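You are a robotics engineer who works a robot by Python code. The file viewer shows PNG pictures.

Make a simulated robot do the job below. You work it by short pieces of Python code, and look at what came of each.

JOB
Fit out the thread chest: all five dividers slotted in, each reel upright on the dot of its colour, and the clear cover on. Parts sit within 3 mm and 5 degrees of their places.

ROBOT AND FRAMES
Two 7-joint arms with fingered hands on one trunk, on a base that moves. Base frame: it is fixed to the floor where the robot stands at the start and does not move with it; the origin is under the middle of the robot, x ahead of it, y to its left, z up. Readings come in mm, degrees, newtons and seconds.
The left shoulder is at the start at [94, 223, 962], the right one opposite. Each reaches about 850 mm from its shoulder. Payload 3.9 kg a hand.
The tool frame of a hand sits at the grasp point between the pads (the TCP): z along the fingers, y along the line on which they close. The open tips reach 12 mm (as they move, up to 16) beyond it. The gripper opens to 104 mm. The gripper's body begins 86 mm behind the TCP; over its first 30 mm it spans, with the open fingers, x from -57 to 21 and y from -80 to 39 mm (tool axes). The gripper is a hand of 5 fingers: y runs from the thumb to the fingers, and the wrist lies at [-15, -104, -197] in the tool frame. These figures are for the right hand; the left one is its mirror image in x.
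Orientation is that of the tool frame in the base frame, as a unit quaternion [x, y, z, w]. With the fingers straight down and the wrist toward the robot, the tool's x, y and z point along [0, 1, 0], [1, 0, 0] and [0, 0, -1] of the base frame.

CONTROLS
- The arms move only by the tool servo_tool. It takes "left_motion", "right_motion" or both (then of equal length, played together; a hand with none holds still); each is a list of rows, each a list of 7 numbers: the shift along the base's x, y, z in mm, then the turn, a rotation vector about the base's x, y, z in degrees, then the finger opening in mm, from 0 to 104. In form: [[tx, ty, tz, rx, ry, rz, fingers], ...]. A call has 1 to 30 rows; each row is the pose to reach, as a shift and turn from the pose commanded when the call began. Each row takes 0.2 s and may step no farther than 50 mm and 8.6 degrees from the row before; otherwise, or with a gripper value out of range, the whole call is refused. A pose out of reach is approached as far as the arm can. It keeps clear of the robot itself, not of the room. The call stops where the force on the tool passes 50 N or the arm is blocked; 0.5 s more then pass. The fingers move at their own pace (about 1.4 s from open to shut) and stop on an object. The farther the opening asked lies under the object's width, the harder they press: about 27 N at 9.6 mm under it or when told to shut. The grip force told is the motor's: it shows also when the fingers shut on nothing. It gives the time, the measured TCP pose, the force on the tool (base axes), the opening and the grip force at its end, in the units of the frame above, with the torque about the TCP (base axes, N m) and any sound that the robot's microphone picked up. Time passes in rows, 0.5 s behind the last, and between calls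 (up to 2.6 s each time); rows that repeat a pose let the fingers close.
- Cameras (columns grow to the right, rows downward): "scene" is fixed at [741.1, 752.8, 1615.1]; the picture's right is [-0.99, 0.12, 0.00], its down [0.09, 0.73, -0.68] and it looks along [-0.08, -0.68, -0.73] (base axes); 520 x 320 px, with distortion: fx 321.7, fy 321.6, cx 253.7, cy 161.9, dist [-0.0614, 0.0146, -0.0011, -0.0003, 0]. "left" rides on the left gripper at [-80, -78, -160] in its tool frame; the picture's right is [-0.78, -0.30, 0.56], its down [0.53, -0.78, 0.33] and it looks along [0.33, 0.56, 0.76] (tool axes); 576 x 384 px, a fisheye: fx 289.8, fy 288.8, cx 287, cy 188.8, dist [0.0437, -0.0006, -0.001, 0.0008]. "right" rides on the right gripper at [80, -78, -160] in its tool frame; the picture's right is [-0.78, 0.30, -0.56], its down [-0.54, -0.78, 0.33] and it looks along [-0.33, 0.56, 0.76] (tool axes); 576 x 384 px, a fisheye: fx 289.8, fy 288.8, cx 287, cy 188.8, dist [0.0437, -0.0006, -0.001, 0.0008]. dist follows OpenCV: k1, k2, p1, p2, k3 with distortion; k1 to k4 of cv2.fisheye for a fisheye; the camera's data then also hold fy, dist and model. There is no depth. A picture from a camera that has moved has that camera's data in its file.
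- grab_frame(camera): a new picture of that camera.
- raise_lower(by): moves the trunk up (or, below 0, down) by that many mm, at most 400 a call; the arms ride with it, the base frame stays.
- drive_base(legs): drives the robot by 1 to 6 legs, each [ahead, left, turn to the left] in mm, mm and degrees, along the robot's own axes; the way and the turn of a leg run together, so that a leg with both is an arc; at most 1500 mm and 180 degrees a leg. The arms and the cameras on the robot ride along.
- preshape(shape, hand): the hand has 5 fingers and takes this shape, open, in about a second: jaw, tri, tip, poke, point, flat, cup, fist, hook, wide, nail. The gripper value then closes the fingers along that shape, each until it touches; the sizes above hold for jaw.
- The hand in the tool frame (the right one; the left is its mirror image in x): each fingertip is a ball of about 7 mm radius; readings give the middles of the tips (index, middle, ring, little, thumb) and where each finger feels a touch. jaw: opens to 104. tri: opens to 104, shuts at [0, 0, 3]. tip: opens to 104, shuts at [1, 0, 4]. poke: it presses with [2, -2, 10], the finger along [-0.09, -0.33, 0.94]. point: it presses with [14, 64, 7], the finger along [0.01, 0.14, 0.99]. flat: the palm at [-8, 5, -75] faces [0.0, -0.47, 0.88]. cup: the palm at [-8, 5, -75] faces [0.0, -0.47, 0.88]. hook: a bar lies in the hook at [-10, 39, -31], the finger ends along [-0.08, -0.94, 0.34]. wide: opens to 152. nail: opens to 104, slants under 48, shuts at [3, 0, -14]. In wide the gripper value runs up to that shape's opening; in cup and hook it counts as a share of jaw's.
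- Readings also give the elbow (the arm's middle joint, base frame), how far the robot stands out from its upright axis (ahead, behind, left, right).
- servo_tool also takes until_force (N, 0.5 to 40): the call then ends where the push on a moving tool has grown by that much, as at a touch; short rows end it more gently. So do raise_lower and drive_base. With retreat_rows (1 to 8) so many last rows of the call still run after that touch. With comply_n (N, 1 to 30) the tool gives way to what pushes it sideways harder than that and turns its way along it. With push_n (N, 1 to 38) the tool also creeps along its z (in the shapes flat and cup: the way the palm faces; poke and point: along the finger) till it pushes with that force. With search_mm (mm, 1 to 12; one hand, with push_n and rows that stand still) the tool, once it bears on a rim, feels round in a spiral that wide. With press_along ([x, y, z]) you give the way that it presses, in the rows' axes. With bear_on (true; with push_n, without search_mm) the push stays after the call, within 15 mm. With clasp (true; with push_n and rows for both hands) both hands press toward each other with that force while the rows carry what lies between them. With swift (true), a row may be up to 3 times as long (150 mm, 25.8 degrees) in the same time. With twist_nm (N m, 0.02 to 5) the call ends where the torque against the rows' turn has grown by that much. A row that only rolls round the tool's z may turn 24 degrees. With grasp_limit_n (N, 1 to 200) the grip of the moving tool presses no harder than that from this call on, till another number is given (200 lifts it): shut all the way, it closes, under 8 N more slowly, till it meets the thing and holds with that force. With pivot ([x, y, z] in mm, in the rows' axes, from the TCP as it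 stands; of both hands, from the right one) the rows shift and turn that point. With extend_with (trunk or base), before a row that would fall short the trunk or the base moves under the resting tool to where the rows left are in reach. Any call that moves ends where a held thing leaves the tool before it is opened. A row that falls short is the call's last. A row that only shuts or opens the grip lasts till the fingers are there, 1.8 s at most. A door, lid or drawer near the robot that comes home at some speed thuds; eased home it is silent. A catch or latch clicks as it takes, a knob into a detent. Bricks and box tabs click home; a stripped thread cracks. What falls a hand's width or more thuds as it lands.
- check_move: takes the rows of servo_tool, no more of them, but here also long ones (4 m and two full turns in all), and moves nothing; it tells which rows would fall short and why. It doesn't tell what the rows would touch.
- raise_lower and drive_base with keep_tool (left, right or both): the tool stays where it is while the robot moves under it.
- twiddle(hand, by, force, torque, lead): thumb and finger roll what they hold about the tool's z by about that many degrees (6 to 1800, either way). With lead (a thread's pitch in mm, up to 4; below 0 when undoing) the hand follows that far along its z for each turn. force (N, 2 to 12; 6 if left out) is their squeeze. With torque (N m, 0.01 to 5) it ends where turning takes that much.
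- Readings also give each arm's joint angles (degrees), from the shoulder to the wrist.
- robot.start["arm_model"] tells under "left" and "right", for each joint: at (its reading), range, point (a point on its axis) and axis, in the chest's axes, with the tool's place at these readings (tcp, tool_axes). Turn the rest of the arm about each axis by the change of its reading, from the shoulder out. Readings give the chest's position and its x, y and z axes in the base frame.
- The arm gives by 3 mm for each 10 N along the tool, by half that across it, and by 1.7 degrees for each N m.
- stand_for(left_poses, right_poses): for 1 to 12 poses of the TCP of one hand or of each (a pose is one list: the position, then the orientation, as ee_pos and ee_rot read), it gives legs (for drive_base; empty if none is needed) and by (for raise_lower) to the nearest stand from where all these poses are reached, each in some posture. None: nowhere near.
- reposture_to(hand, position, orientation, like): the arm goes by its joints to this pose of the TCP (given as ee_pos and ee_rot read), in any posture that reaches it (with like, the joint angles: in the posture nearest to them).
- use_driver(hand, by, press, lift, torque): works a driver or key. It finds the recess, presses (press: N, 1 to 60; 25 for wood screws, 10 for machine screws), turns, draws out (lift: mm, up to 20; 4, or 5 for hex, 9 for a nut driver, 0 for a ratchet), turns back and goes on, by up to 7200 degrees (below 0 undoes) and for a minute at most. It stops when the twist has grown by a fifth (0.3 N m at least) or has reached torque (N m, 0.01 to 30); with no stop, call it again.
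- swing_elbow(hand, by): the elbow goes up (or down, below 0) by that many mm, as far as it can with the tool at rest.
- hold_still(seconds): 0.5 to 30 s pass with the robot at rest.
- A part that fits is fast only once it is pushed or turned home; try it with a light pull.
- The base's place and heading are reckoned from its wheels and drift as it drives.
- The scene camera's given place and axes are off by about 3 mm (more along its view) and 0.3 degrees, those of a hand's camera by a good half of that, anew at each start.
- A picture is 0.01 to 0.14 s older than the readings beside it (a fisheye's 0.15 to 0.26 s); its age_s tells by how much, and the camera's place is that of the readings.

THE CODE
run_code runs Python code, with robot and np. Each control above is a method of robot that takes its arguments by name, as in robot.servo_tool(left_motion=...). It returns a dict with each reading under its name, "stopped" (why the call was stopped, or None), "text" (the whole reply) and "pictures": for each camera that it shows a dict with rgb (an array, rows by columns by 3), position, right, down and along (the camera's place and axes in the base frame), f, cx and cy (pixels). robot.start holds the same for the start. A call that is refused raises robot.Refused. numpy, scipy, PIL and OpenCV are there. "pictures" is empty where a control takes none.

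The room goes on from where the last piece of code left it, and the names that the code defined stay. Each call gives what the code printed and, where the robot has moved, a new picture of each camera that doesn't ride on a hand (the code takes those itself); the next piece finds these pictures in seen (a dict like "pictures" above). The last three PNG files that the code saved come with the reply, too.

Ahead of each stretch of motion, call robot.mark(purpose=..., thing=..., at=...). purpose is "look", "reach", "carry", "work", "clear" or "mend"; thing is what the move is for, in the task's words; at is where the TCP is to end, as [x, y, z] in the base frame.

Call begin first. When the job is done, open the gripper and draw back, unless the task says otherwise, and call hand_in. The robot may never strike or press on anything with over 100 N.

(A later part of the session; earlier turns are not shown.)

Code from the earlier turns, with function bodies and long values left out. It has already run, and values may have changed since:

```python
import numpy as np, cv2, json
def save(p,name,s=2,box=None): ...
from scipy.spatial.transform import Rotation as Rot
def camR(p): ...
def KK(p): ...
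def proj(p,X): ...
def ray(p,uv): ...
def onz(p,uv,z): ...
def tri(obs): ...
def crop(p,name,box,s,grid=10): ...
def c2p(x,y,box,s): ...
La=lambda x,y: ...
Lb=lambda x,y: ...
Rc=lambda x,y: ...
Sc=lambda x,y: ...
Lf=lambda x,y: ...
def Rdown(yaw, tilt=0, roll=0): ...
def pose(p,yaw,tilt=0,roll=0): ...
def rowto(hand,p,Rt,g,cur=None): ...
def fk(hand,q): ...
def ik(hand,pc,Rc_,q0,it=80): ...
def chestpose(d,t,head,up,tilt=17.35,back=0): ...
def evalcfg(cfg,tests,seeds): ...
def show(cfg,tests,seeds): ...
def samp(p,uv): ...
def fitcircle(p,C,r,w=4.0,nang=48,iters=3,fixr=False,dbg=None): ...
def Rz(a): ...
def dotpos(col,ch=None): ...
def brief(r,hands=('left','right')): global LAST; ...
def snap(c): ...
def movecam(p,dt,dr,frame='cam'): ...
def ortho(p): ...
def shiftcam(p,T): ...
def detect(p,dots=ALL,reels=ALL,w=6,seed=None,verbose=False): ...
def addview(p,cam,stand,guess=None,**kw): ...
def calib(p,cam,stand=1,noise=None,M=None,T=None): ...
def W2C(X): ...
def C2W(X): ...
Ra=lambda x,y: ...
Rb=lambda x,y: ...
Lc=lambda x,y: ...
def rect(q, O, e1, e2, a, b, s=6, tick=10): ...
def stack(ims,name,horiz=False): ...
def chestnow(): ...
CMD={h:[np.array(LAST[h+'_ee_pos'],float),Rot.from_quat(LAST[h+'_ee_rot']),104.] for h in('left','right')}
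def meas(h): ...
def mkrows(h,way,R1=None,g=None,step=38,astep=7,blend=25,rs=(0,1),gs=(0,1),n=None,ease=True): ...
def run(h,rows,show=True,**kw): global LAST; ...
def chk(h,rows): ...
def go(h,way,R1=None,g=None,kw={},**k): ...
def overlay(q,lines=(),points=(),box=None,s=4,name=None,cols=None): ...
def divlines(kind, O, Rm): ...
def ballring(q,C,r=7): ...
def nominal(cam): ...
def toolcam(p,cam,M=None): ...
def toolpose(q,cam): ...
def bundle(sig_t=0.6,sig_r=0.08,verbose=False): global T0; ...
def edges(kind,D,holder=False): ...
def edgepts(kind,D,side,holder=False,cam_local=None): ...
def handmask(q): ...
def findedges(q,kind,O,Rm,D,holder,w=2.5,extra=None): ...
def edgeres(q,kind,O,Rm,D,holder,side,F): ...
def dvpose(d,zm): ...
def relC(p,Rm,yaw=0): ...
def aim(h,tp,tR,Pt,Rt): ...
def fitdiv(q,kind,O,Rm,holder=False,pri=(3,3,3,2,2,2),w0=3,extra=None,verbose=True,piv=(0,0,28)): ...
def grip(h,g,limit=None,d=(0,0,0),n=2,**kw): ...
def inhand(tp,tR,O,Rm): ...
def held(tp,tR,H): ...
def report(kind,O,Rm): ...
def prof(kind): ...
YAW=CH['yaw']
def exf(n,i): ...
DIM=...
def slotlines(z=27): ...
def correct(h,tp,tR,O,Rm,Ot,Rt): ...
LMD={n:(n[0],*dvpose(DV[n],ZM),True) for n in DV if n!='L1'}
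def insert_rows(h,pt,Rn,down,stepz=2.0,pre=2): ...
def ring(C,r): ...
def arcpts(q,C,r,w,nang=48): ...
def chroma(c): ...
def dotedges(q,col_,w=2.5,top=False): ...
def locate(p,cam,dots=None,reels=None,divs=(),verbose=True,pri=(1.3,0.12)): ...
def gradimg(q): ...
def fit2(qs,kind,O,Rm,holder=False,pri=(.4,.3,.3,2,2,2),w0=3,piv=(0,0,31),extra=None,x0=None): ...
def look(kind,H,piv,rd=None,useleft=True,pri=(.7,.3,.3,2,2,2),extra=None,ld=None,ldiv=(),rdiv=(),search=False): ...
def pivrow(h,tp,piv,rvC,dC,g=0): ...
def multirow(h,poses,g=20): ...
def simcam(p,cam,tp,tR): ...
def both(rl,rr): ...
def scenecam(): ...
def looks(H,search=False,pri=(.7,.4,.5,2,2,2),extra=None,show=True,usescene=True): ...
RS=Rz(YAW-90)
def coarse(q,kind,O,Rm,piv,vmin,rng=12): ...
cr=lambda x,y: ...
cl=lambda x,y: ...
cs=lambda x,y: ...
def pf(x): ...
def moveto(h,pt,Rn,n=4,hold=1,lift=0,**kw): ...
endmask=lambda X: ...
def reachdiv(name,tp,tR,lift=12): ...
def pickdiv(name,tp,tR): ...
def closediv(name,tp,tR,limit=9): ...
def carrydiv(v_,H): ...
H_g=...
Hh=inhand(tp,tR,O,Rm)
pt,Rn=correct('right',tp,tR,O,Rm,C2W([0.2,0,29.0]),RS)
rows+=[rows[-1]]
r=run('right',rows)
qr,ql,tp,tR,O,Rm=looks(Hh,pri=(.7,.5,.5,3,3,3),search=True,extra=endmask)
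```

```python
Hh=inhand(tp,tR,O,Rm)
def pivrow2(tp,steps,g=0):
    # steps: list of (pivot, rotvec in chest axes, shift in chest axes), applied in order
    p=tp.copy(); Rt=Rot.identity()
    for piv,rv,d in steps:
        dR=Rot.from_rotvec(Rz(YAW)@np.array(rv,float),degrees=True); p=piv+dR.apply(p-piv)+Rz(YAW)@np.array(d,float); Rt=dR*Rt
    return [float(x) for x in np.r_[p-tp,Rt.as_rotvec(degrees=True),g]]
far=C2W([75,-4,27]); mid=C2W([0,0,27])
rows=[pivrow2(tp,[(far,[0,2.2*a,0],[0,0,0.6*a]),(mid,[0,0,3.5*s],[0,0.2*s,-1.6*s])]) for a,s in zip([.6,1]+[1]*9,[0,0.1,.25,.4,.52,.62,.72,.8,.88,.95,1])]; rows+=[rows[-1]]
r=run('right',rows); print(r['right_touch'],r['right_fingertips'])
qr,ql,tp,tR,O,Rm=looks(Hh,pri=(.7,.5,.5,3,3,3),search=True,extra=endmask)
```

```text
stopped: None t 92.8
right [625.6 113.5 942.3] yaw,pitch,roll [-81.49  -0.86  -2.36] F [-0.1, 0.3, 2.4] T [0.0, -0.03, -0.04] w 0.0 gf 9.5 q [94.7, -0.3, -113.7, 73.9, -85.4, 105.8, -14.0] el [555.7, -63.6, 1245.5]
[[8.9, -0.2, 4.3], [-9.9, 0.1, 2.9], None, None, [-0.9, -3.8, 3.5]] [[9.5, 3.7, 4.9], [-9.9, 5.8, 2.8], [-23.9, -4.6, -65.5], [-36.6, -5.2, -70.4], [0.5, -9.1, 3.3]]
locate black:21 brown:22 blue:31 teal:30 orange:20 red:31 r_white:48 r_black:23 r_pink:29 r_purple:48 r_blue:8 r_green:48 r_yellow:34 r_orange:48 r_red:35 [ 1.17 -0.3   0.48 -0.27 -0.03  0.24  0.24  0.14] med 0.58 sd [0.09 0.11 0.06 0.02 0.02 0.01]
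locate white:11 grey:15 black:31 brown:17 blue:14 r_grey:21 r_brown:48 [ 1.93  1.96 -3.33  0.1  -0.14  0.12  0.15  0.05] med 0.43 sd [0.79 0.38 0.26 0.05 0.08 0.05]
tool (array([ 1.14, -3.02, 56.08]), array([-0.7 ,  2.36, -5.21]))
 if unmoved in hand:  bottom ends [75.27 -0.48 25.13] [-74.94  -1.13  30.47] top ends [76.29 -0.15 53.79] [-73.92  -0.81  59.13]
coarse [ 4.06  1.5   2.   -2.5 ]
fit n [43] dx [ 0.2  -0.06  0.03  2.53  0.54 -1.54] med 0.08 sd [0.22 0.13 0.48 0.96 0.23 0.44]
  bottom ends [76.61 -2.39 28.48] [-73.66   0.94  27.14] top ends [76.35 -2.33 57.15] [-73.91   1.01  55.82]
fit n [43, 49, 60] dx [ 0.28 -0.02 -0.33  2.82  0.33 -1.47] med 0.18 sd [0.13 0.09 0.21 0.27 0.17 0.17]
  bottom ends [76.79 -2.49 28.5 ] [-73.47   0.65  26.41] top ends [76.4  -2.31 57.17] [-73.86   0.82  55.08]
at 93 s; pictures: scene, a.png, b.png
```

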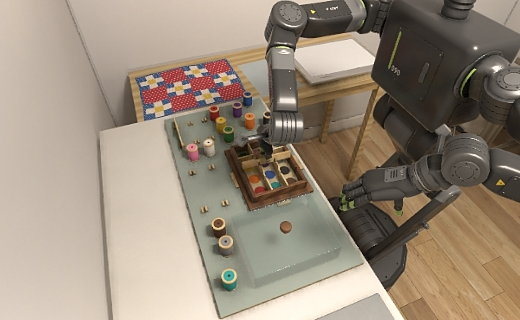

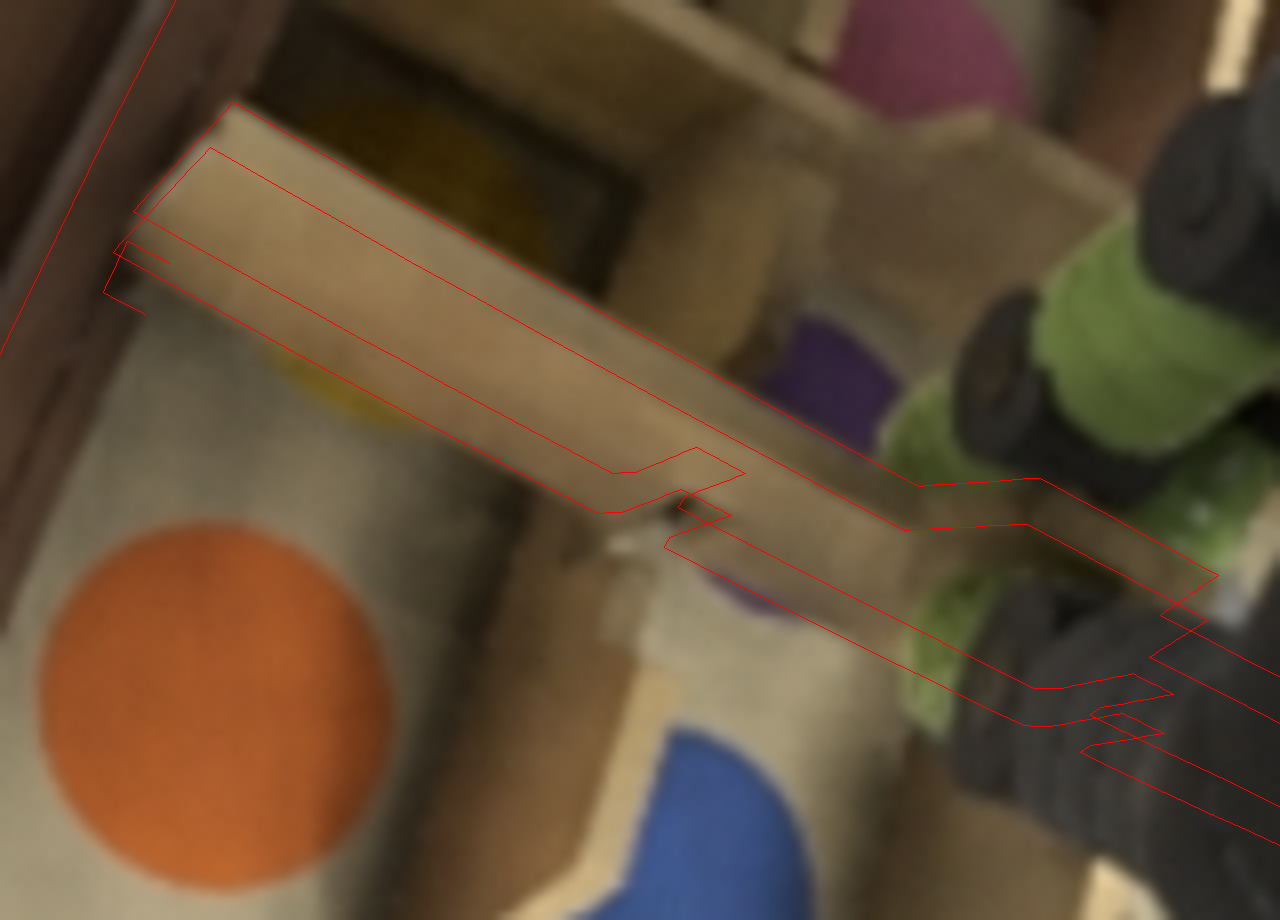

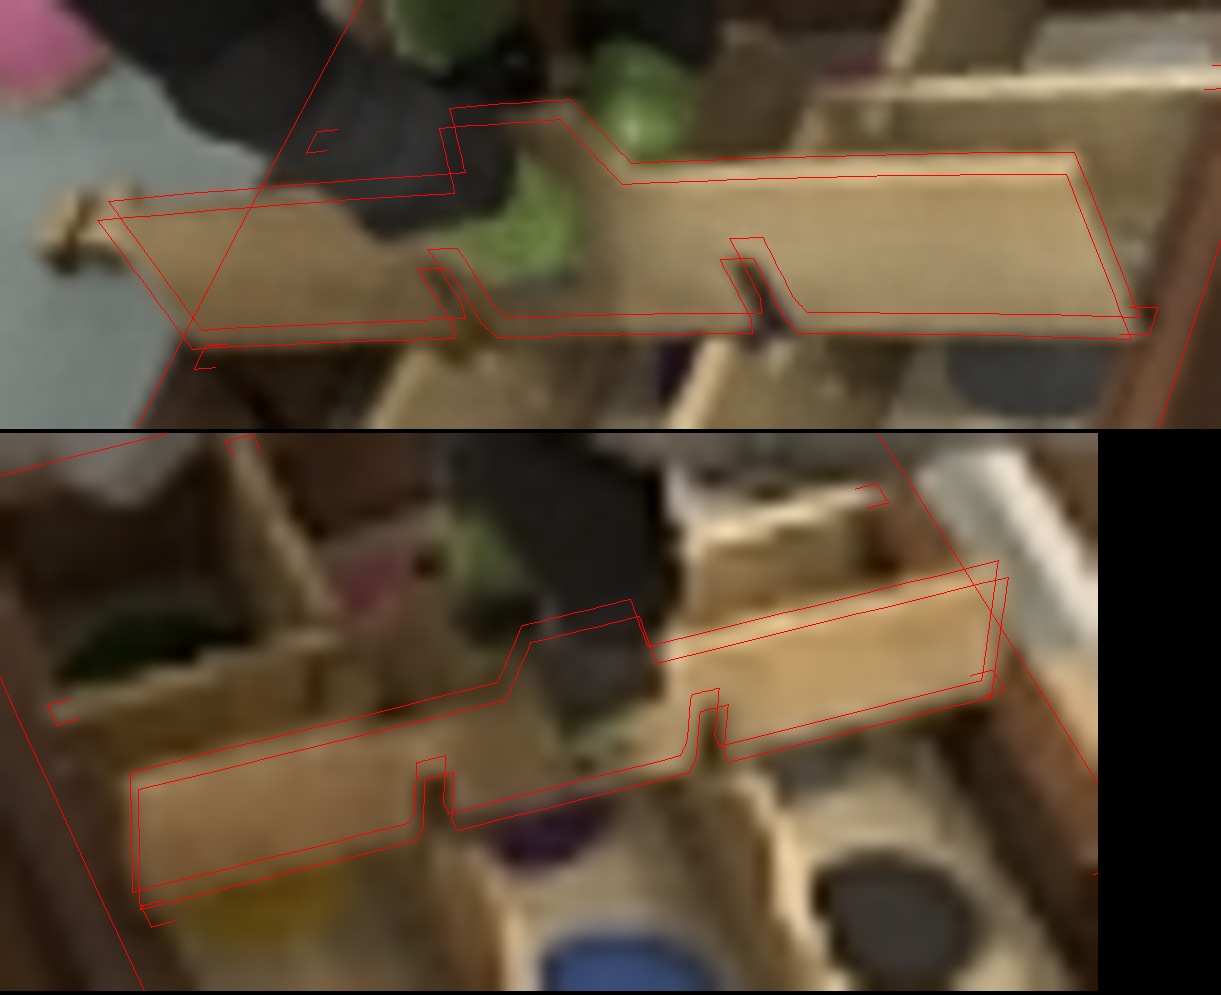

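```python
Hh=inhand(tp,tR,O,Rm)
near=C2W([-75,0,27])
rows=[pivrow2(tp,[(near,[0,0,1.2*s],[-1.8*min(1,2.5*s),-0.2*s,-0.8*s])]) for s in np.arange(1,9)/8]; rows+=[rows[-1]]
r=run('right',rows); print(r['right_touch'],r['right_fingertips'])
qr,ql,tp,tR,O,Rm=looks(Hh,pri=(.7,.5,.5,3,3,3),search=True,extra=endmask)
```

```text
stopped: None t 94.7
right [623.3 115.1 938.1] yaw,pitch,roll [-80.68  -0.92  -2.84] F [0.0, -0.2, 0.5] T [-0.01, -0.01, -0.01] w 0.0 gf 8.9 q [94.5, -0.6, -113.8, 73.8, -85.6, 105.7, -14.7] el [558.1, -61.1, 1243.5]
[[8.0, -0.2, 5.5], [-10.5, 0.7, 3.2], None, None, [1.0, -4.7, 3.6]] [[9.5, 3.7, 4.9], [-9.9, 5.8, 2.8], [-23.9, -4.6, -65.5], [-36.6, -5.2, -70.4], [0.5, -9.1, 3.3]]
locate black:21 brown:21 blue:31 teal:31 orange:22 red:33 r_white:48 r_black:19 r_pink:18 r_purple:48 r_green:48 r_yellow:36 r_orange:48 r_red:32 [ 1.1   0.52 -0.19  0.06 -0.17 -0.15  0.25  0.12] med 0.61 sd [0.09 0.11 0.06 0.02 0.02 0.01]
locate white:11 grey:13 black:31 brown:17 blue:15 r_grey:19 r_brown:48 [ 1.88  1.38 -2.1   0.05 -0.2   0.    0.17  0.12] med 0.47 sd [0.79 0.38 0.25 0.05 0.08 0.04]
tool (array([ 0.05, -0.92, 53.79]), array([-0.74,  2.79, -3.94]))
 if unmoved in hand:  bottom ends [75.46  1.29 25.63] [-74.84   1.1   24.71] top ends [75.28  1.46 54.31] [-75.02   1.27  53.38]
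coarse [ 3.99 -1.5  -2.    0.  ]
fit n [39] dx [-0.13  0.1   0.01 -1.34 -1.14  0.02] med 0.08 sd [0.22 0.12 0.47 0.93 0.18 0.42]
  bottom ends [74.82  0.8  23.89] [-75.46   0.62  26.49] top ends [75.32  1.54 52.55] [-74.97   1.36  55.15]
fit n [39, 44, 59] dx [ 0.16  0.09 -0.43 -1.67 -1.14  0.01] med 0.16 sd [0.12 0.07 0.19 0.25 0.17 0.16]
  bottom ends [74.64  0.49 23.03] [-75.63   0.34  26.48] top ends [75.3   1.22 51.69] [-74.97   1.08  55.14]
at 95 s; pictures: scene, a.png, b.png
```

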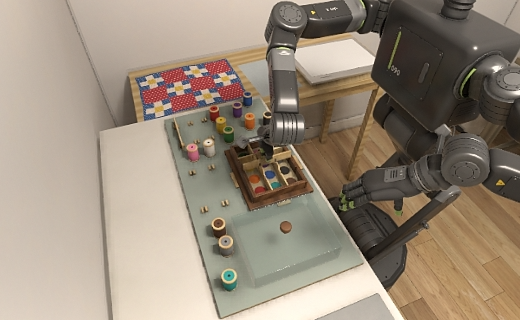

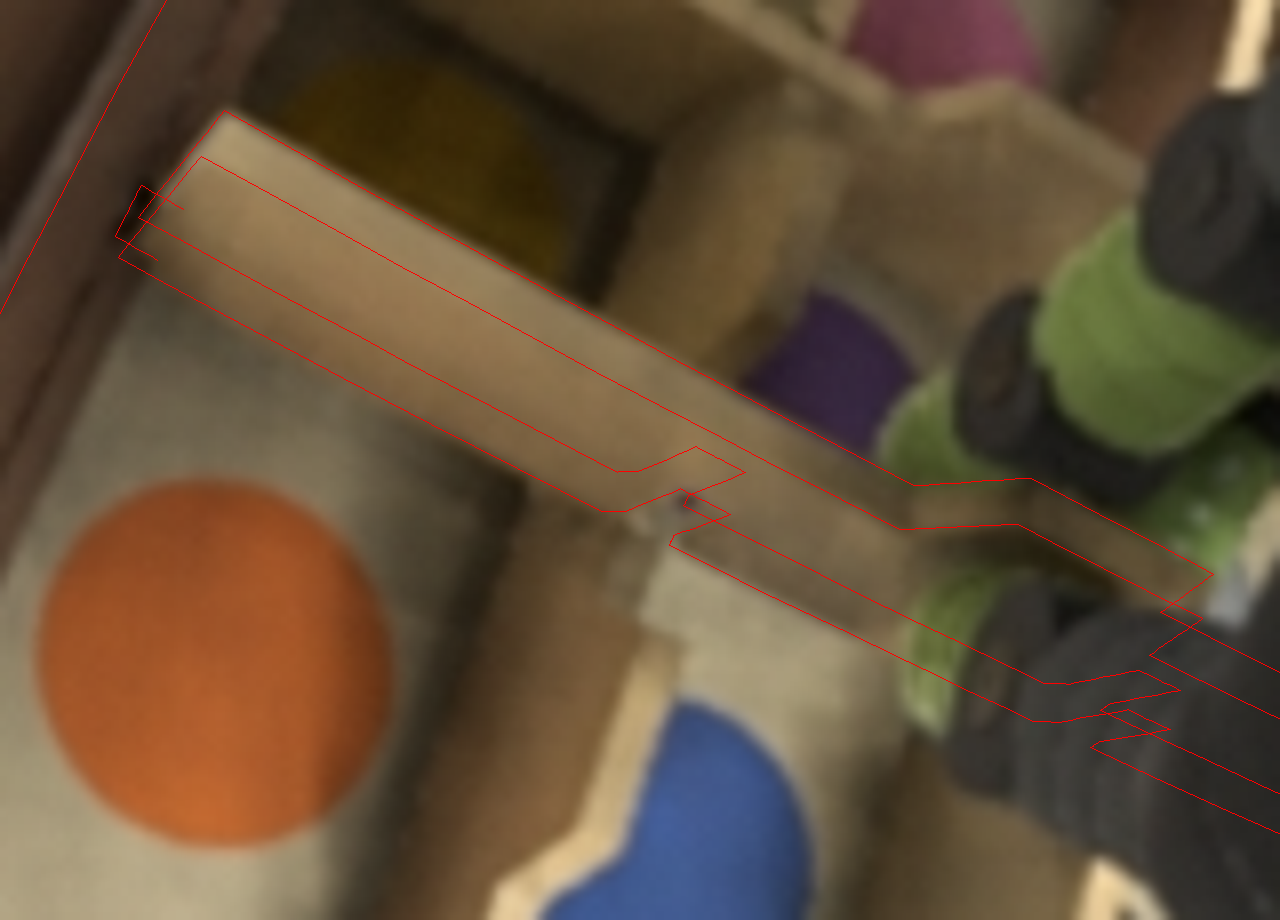

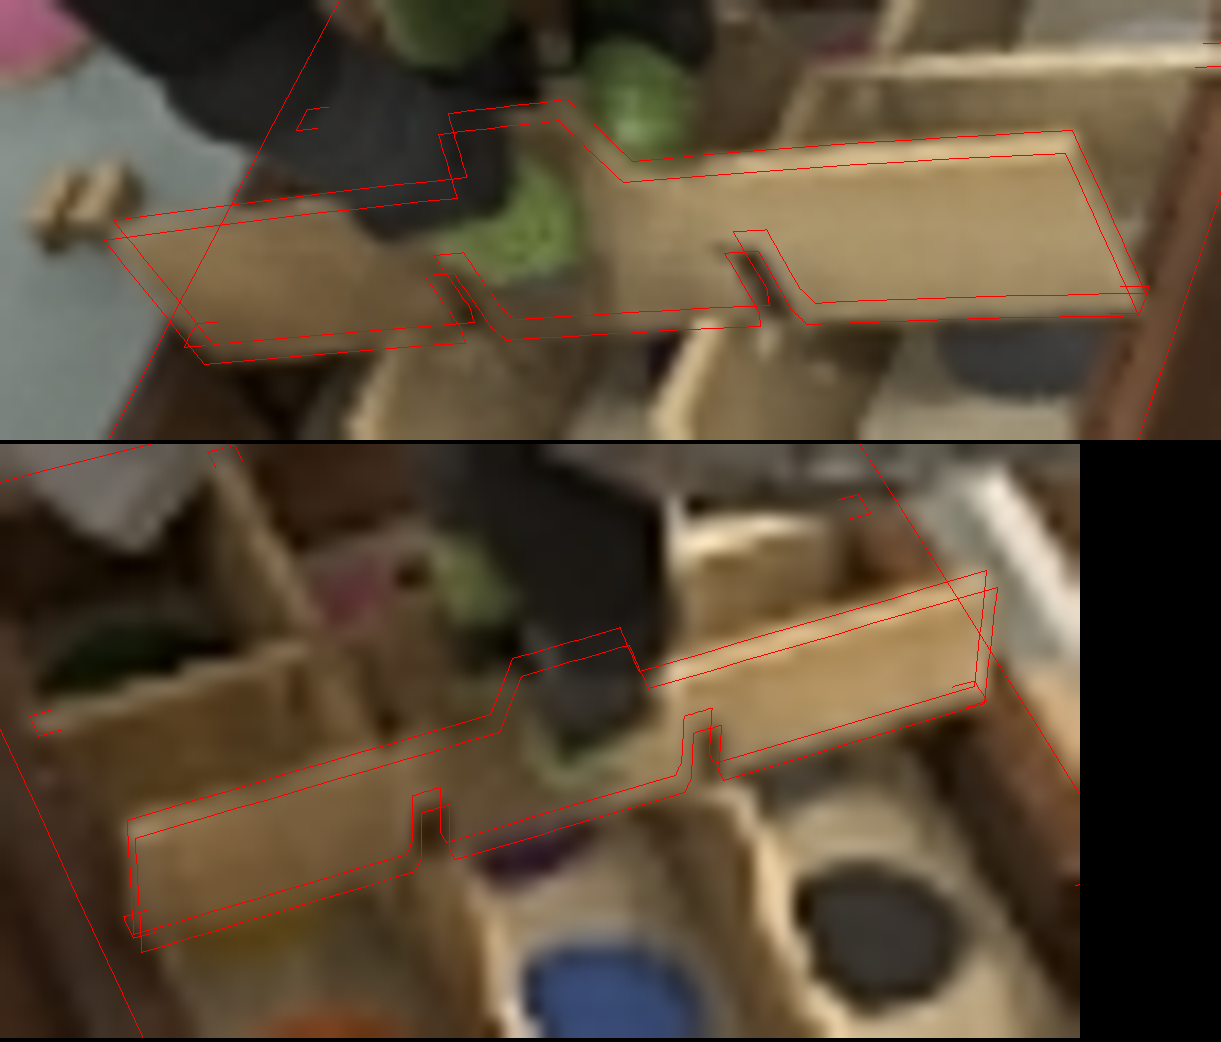

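```python
Hh=inhand(tp,tR,O,Rm)
rows=[pivrow2(tp,[(C2W([0,0,25]),[1.0*s,-1.6*s,0],[0.5*s,-0.4*s,-z])]) for s,z in((.4,.3),(.8,1.2),(1,2.5),(1,4))]; rows+=[rows[-1]]
r=run('right',rows); print(r['right_touch'],r['right_fingertips'])
qr,ql,tp,tR,O,Rm=looks(Hh,pri=(.7,.5,.5,3,3,3),search=True,extra=endmask)
```

```text
stopped: None t 96.0
right [623.4 115.5 936.4] yaw,pitch,roll [-80.25   0.11  -1.26] F [1.6, -0.2, 0.8] T [0.02, 0.01, -0.02] w 0.0 gf 9.5 q [94.6, 0.4, -113.9, 76.3, -86.9, 104.0, -13.0] el [560.2, -65.4, 1246.4]
[[8.1, -0.5, 4.5], [-10.2, 0.4, 4.0], None, None, [1.2, -4.3, 3.6]] [[9.5, 3.7, 4.9], [-9.9, 5.8, 2.8], [-23.9, -4.6, -65.5], [-36.6, -5.2, -70.4], [0.5, -9.1, 3.3]]
locate black:20 brown:23 blue:30 teal:30 orange:24 red:32 r_white:48 r_black:32 r_pink:22 r_purple:33 r_green:48 r_yellow:33 r_orange:45 r_red:26 [ 3.1  -1.01 -0.2  -0.1  -0.22 -0.11  0.25  0.16] med 0.63 sd [0.09 0.12 0.06 0.02 0.02 0.01]
locate white:11 grey:14 black:31 brown:17 blue:16 r_grey:19 r_brown:48 [ 2.42  1.41 -1.96  0.07 -0.25 -0.02  0.1   0.1 ] med 0.5 sd [0.76 0.38 0.26 0.05 0.08 0.04]
tool (array([ 0.44, -1.73, 51.35]), array([ 0.42,  1.02, -3.53]))
 if unmoved in hand:  bottom ends [75.95  0.77 23.  ] [-74.35  -0.44  21.68] top ends [75.7   0.95 51.67] [-74.6   -0.26  50.36]
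coarse [ 3.8 -1.5  0.   0.5]
fit n [34] dx [-0.    0.15  0.04 -1.64 -0.39  0.38] med 0.06 sd [0.22 0.15 0.47 0.95 0.23 0.41]
  bottom ends [75.19  1.03 20.89] [-75.07  -1.15  23.9 ] top ends [75.76  1.42 49.55] [-74.5   -0.75  52.56]
fit n [30, 50, 59] dx [ 0.18  1.   -0.52 -3.09 -0.61 -0.21] med 0.17 sd [0.13 0.2  0.19 0.24 0.2  0.15]
  bottom ends [75.22 -0.07 18.47] [-74.94  -0.64  25.26] top ends [76.51  0.43 47.12] [-73.64  -0.14  53.9 ]
at 96 s; pictures: scene, a.png, b.png
```

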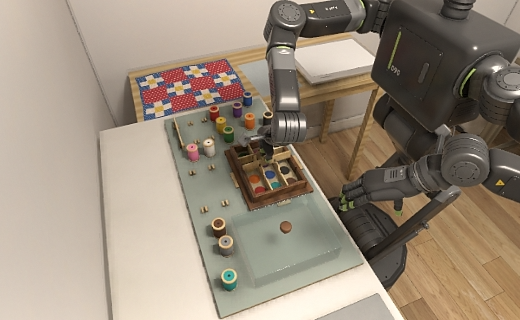

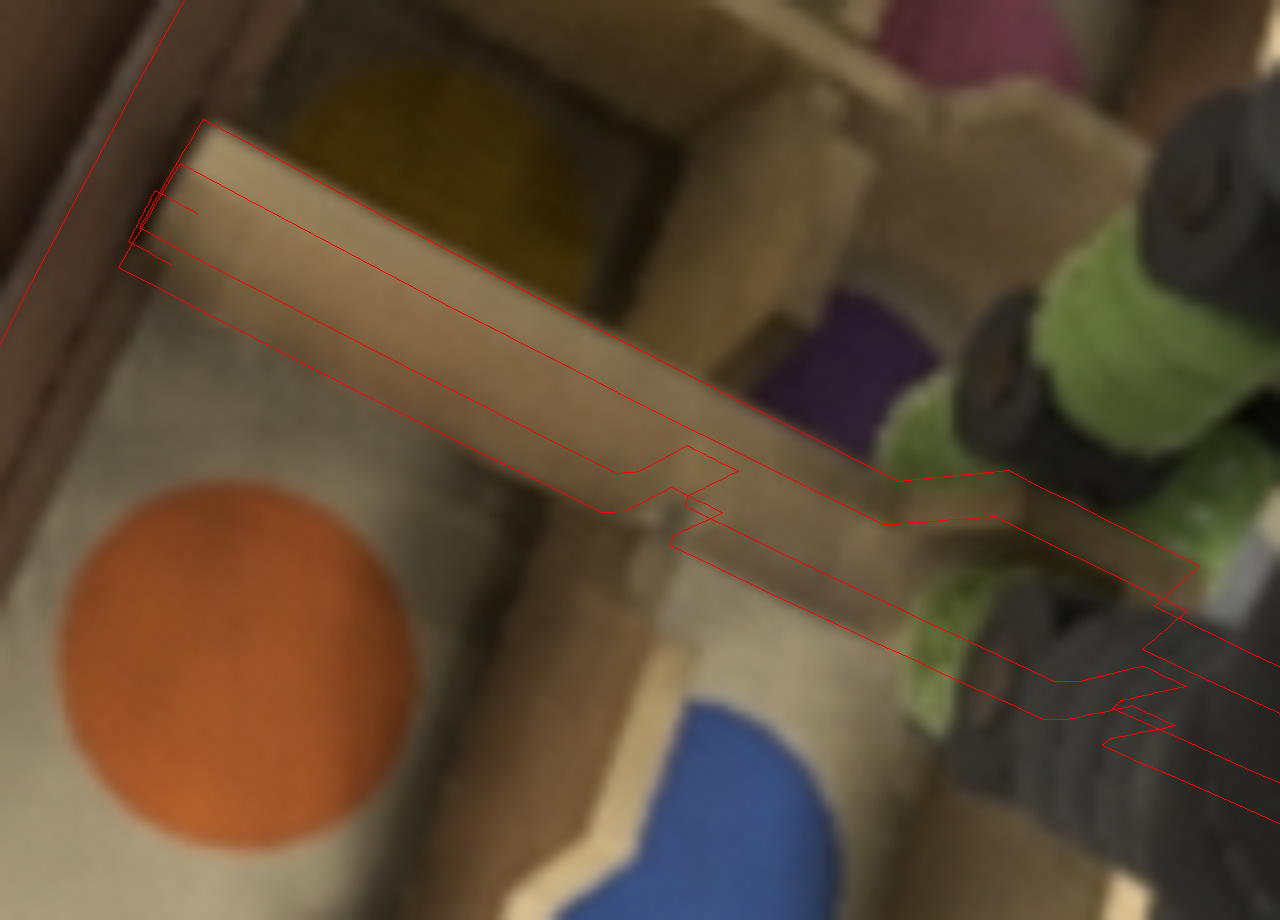

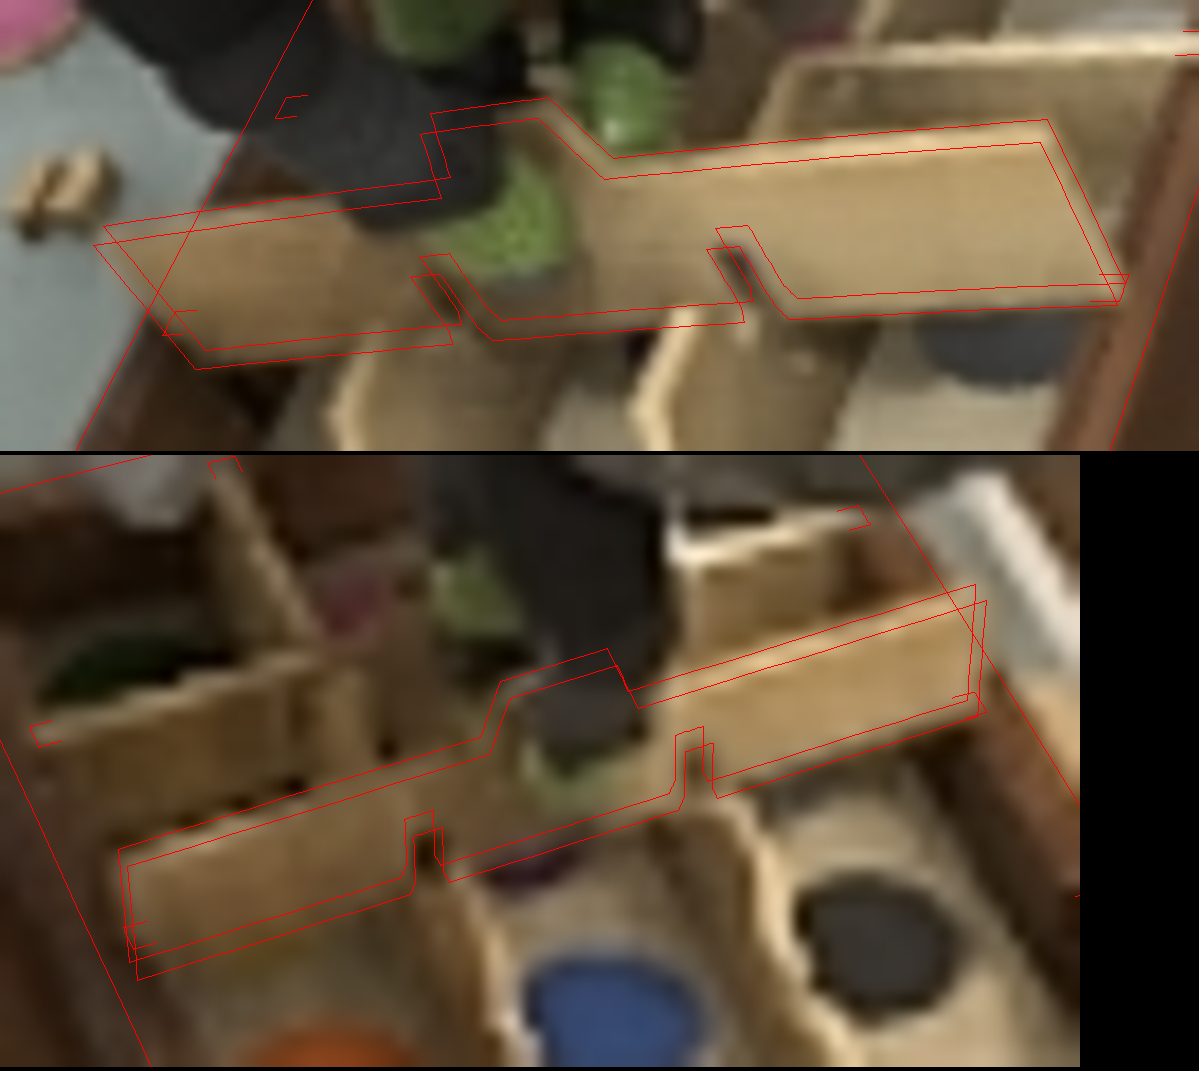

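```python
Hh=inhand(tp,tR,O,Rm)
rows=[pivrow2(tp,[(C2W([75,0,22]),[0,-1.8*s,0],[0.1*s,0.5*s,0])]) for s in(.25,.5,.75,1)]; rows+=[rows[-1]]
r=run('right',rows); print(r['right_touch'],r['right_fingertips'])
qr,ql,tp,tR,O,Rm=looks(Hh,pri=(.7,.5,.5,3,3,3),search=False,extra=endmask)
overlay(ql,slotlines(),box=(370,15,425,60),s=20,name='a.png')
```

```text
stopped: None t 97.1
right [622.6 114.7 933.1] yaw,pitch,roll [-80.48   0.06   0.69] F [4.2, -0.5, 1.5] T [-0.01, 0.05, -0.05] w 0.0 gf 8.4 q [94.7, 0.3, -114.3, 77.5, -87.8, 103.5, -10.7] el [560.2, -65.4, 1246.4]
[[8.7, 0.1, 5.4], [-9.3, 1.2, 2.7], None, None, [1.0, -4.8, 3.3]] [[9.5, 3.7, 4.9], [-9.9, 5.8, 2.8], [-23.9, -4.6, -65.5], [-36.6, -5.2, -70.4], [0.5, -9.1, 3.3]]
locate black:19 brown:20 blue:31 teal:29 orange:19 red:33 r_white:48 r_black:29 r_pink:29 r_purple:48 r_green:48 r_yellow:36 r_orange:48 r_red:31 [ 0.66 -0.34 -1.15 -0.15 -0.06 -0.22  0.23  0.12] med 0.6 sd [0.09 0.11 0.06 0.02 0.02 0.01]
locate white:11 grey:12 black:31 brown:17 blue:16 r_grey:20 r_brown:48 [ 1.49  0.54 -1.98 -0.01 -0.16  0.06  0.12  0.11] med 0.47 sd [0.68 0.33 0.24 0.04 0.07 0.04]
tool (array([ 0.37, -1.38, 48.92]), array([ 0.23, -0.63, -3.74]))
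 if unmoved in hand:  bottom ends [76.06 -0.14 18.19] [-74.22  -0.12  20.67] top ends [76.54  0.48 46.86] [-73.75   0.5   49.33]
fit n [35] dx [ 0.04 -0.21  0.05  0.09 -0.53  1.5 ] med 0.08 sd [0.21 0.53 0.48 2.12 0.24 0.8 ]
  bottom ends [75.89  1.51 18.32] [-74.35  -2.42  20.65] top ends [76.31  2.4  46.98] [-73.93  -1.53  49.31]
fit n [39, 42, 58] dx [-0.16 -0.06  0.53 -3.12 -0.8   0.29] med 0.14 sd [0.13 0.09 0.19 0.22 0.23 0.14]
  bottom ends [74.15 -0.14 14.71] [-75.78  -0.64  25.38] top ends [76.18  0.89 43.29] [-73.75   0.38  53.97]
at 97 s; pictures: scene, b.png, a.png
```

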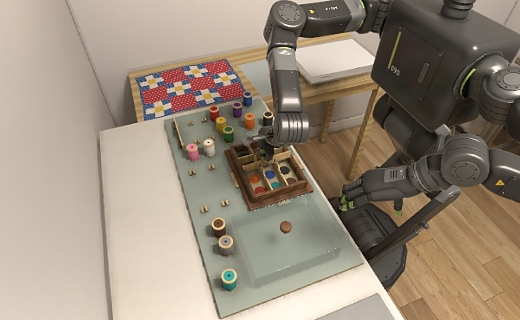

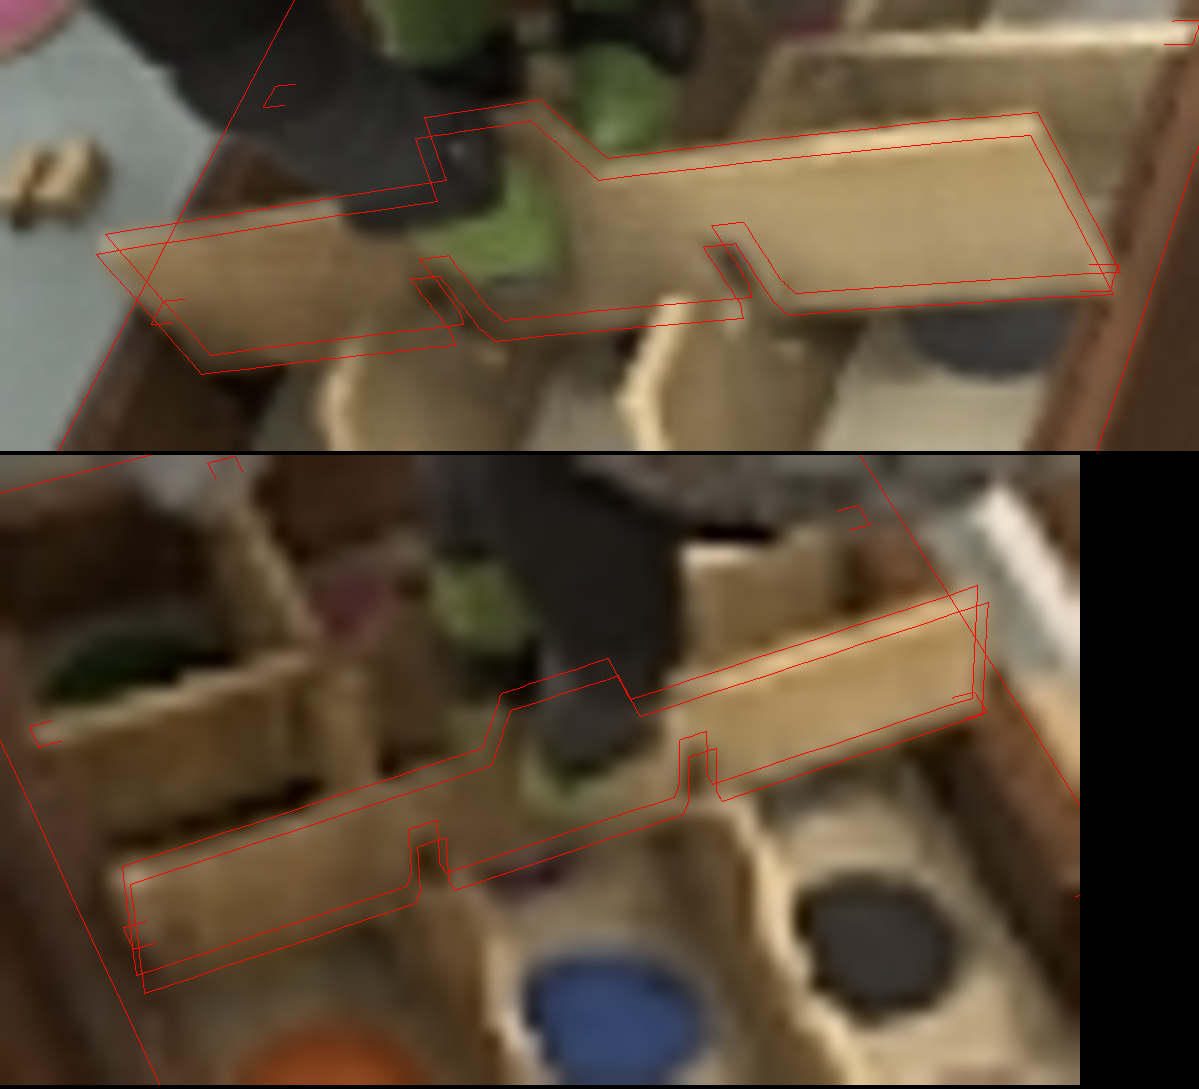

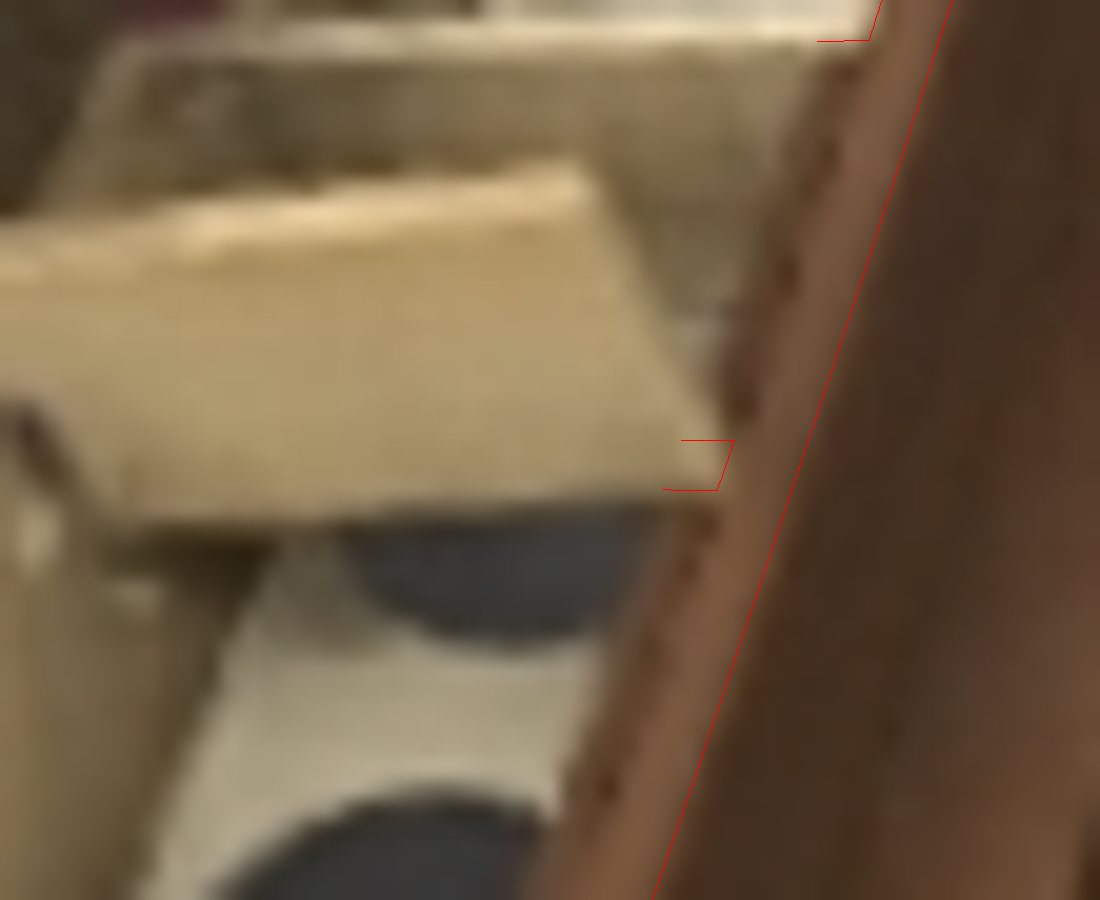

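```python
Hh=inhand(tp,tR,O,Rm)
rows=[pivrow2(tp,[(tp,[0.5*s,0,0],[1.5*s,0,1.0*s])]) for s in(.5,1)]; rows+=[rows[-1]]
r=run('right',rows); print(r['right_touch'],r['right_fingertips'])
def looks2(H,**k):
    # coarse search over roll too, with the left camera
    pr=snap('right'); qr=locate(pr,'right',verbose=False); pl=snap('left'); ql=locate(pl,'left',divs=['P1','P2'],verbose=False); qs=scenecam()
    tp,tR=toolpose(qr,'right'); print('tool',relC(tp,tR,-90)); O0,R0_=held(tp,tR,H); best=[]
    G=[(q,*gradimg(q)) for q in(qr,ql,qs)]; piv=np.array([0,0,28.])
    X,Tn,tag=edgepts('S',DIM,-1); kk=((tag[:,2]==1)&(tag[:,0]==1))|((tag[:,0]==0)&(tag[:,2]!=1)); X=X[kk];Tn=Tn[kk]
    for yz in np.arange(-k.get('yr',4),k.get('yr',4)+.1,.5):
        for rx in np.arange(-5,5.1,.5):
            Rn=R0_@cv2.Rodrigues(np.radians([rx,0,yz]))[0]; On=O0+R0_@piv-Rn@piv; sc=0
            for q,gx,gy in G:
                uv=proj(q,On+X@Rn.T); tv=proj(q,On+(X+Tn*.5)@Rn.T)-uv; tv/=np.linalg.norm(tv,axis=1)[:,None]
                ui=np.clip(np.round(uv).astype(int),0,[q['rgb'].shape[1]-1,q['rgb'].shape[0]-1]); g=np.linalg.norm(-gx[ui[:,1],ui[:,0]]*tv[:,1:]+gy[ui[:,1],ui[:,0]]*tv[:,:1],axis=1)
                sc+=(np.sqrt(np.minimum(g,40))*~q['_m'][ui[:,1],ui[:,0]]).mean()
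            best.append((sc,rx,0,yz))
    b=max(best)
    O,Rm=fit2([qr,ql,qs],'S',O0,R0_,piv=piv,pri=k.get('pri',(.7,.5,.5,4,3,3)),extra=k.get('extra'),x0=np.array(b[1:]),w0=2); report('S',O,Rm)
    def bx(q,m):
        uv=proj(q,np.concatenate(divlines('S',O,Rm))); return (int(max(0,uv[:,0].min()-m)),int(max(0,uv[:,1].min()-m)),int(uv[:,0].max()+m),int(uv[:,1].max()+m))
    stack([overlay(qr,slotlines()+divlines('S',O,Rm),box=(150,175,310,270),s=6),overlay(ql,slotlines()+divlines('S',O,Rm),box=bx(ql,8),s=9),overlay(qs,slotlines()+divlines('S',O,Rm),box=bx(qs,5),s=15)],'a.png')
    return qr,ql,tp,tR,O,Rm
qr,ql,tp,tR,O,Rm=looks2(Hh,extra=endmask)
```

```text
stopped: None t 97.8
right [624.4 116.  933.8] yaw,pitch,roll [-80.01   0.77   0.41] F [2.7, 0.4, 0.6] T [-0.01, -0.04, -0.05] w 0.0 gf 9.2 q [94.9, 0.8, -113.9, 77.9, -87.8, 103.1, -11.1] el [559.7, -70.1, 1244.4]
[[9.0, 0.2, 4.4], [-10.1, 0.9, 2.7], None, None, [-0.1, -3.7, 3.3]] [[9.5, 3.7, 4.9], [-9.9, 5.8, 2.8], [-23.9, -4.6, -65.5], [-36.6, -5.2, -70.4], [0.5, -9.1, 3.3]]
tool (array([ 0.57, -1.46, 49.13]), array([ 0.62, -0.8 , -3.75]))
fit n [38, 44, 59] dx [-0.21 -0.19  0.07 -0.23 -0.51 -0.16] med 0.16 sd [0.12 0.08 0.18 0.22 0.23 0.14]
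  bottom ends [74.14 -0.25 14.96] [-75.78  -0.38  25.74] top ends [76.19  0.84 43.54] [-73.73   0.71  54.32]
at 98 s; pictures: scene, a.png
```

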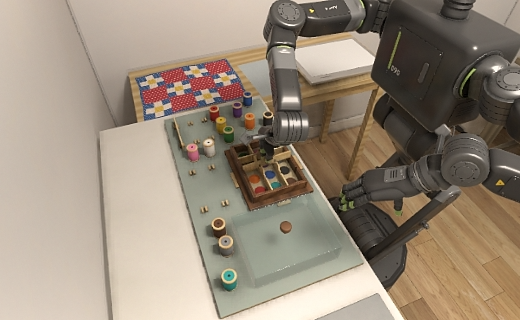

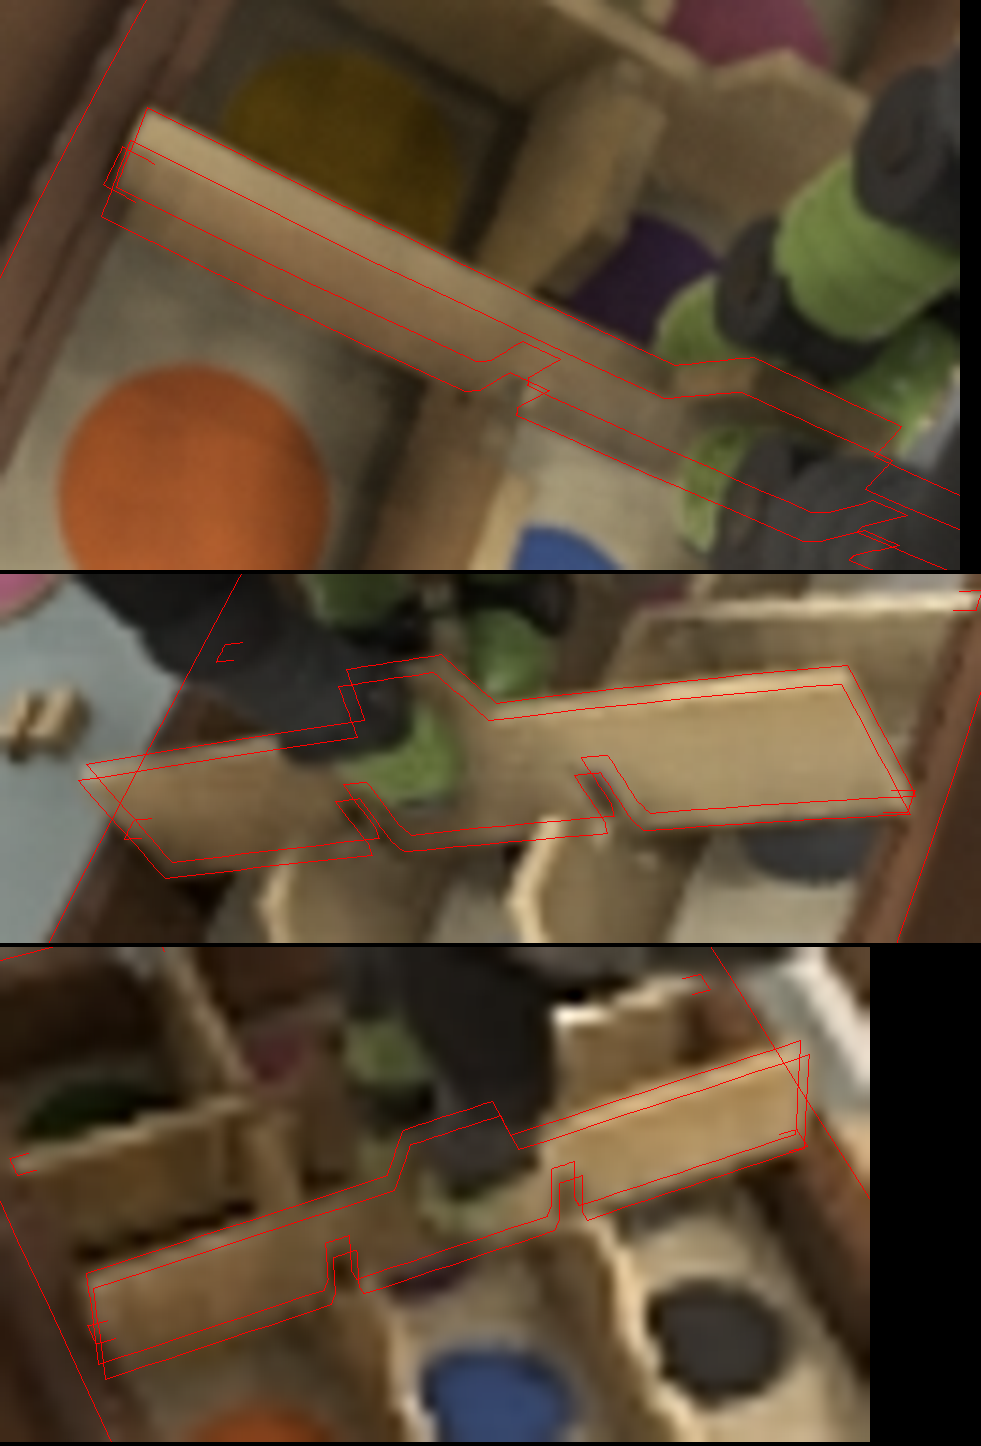

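```python
Hh=inhand(tp,tR,O,Rm)
rows=[pivrow2(tp,[(tp,[0.4*s,0,0],[2.4*s,0,1.2*s])]) for s in(.33,.66,1)]; rows+=[rows[-1]]
r=run('right',rows); print(r['right_touch'],r['right_fingertips'])
qr,ql,tp,tR,O,Rm=looks2(Hh,extra=endmask)
```

```text
stopped: None t 98.7
right [626.4 115.5 934.4] yaw,pitch,roll [-80.13   1.23   0.45] F [0.3, -0.8, -0.6] T [-0.05, 0.04, -0.05] w 0.0 gf 9.0 q [94.8, 1.1, -113.9, 77.8, -87.9, 102.7, -11.5] el [561.9, -69.2, 1245.4]
[[9.1, -0.2, 4.6], [-10.1, 1.3, 2.4], None, None, [-0.2, -3.8, 3.1]] [[9.5, 3.7, 4.9], [-9.9, 5.8, 2.8], [-23.9, -4.6, -65.5], [-36.6, -5.2, -70.4], [0.5, -9.1, 3.3]]
tool (array([ 0.87, -1.36, 49.12]), array([ 1.12, -0.49, -3.43]))
fit n [35, 46, 59] dx [-0.01 -0.37  0.37  0.82 -0.28 -0.06] med 0.19 sd [0.13 0.08 0.2  0.25 0.24 0.16]
  bottom ends [74.39  0.39 16.04] [-75.62  -0.58  25.42] top ends [76.18  1.38 44.64] [-73.83   0.4   54.03]
at 99 s; pictures: scene, a.png
```

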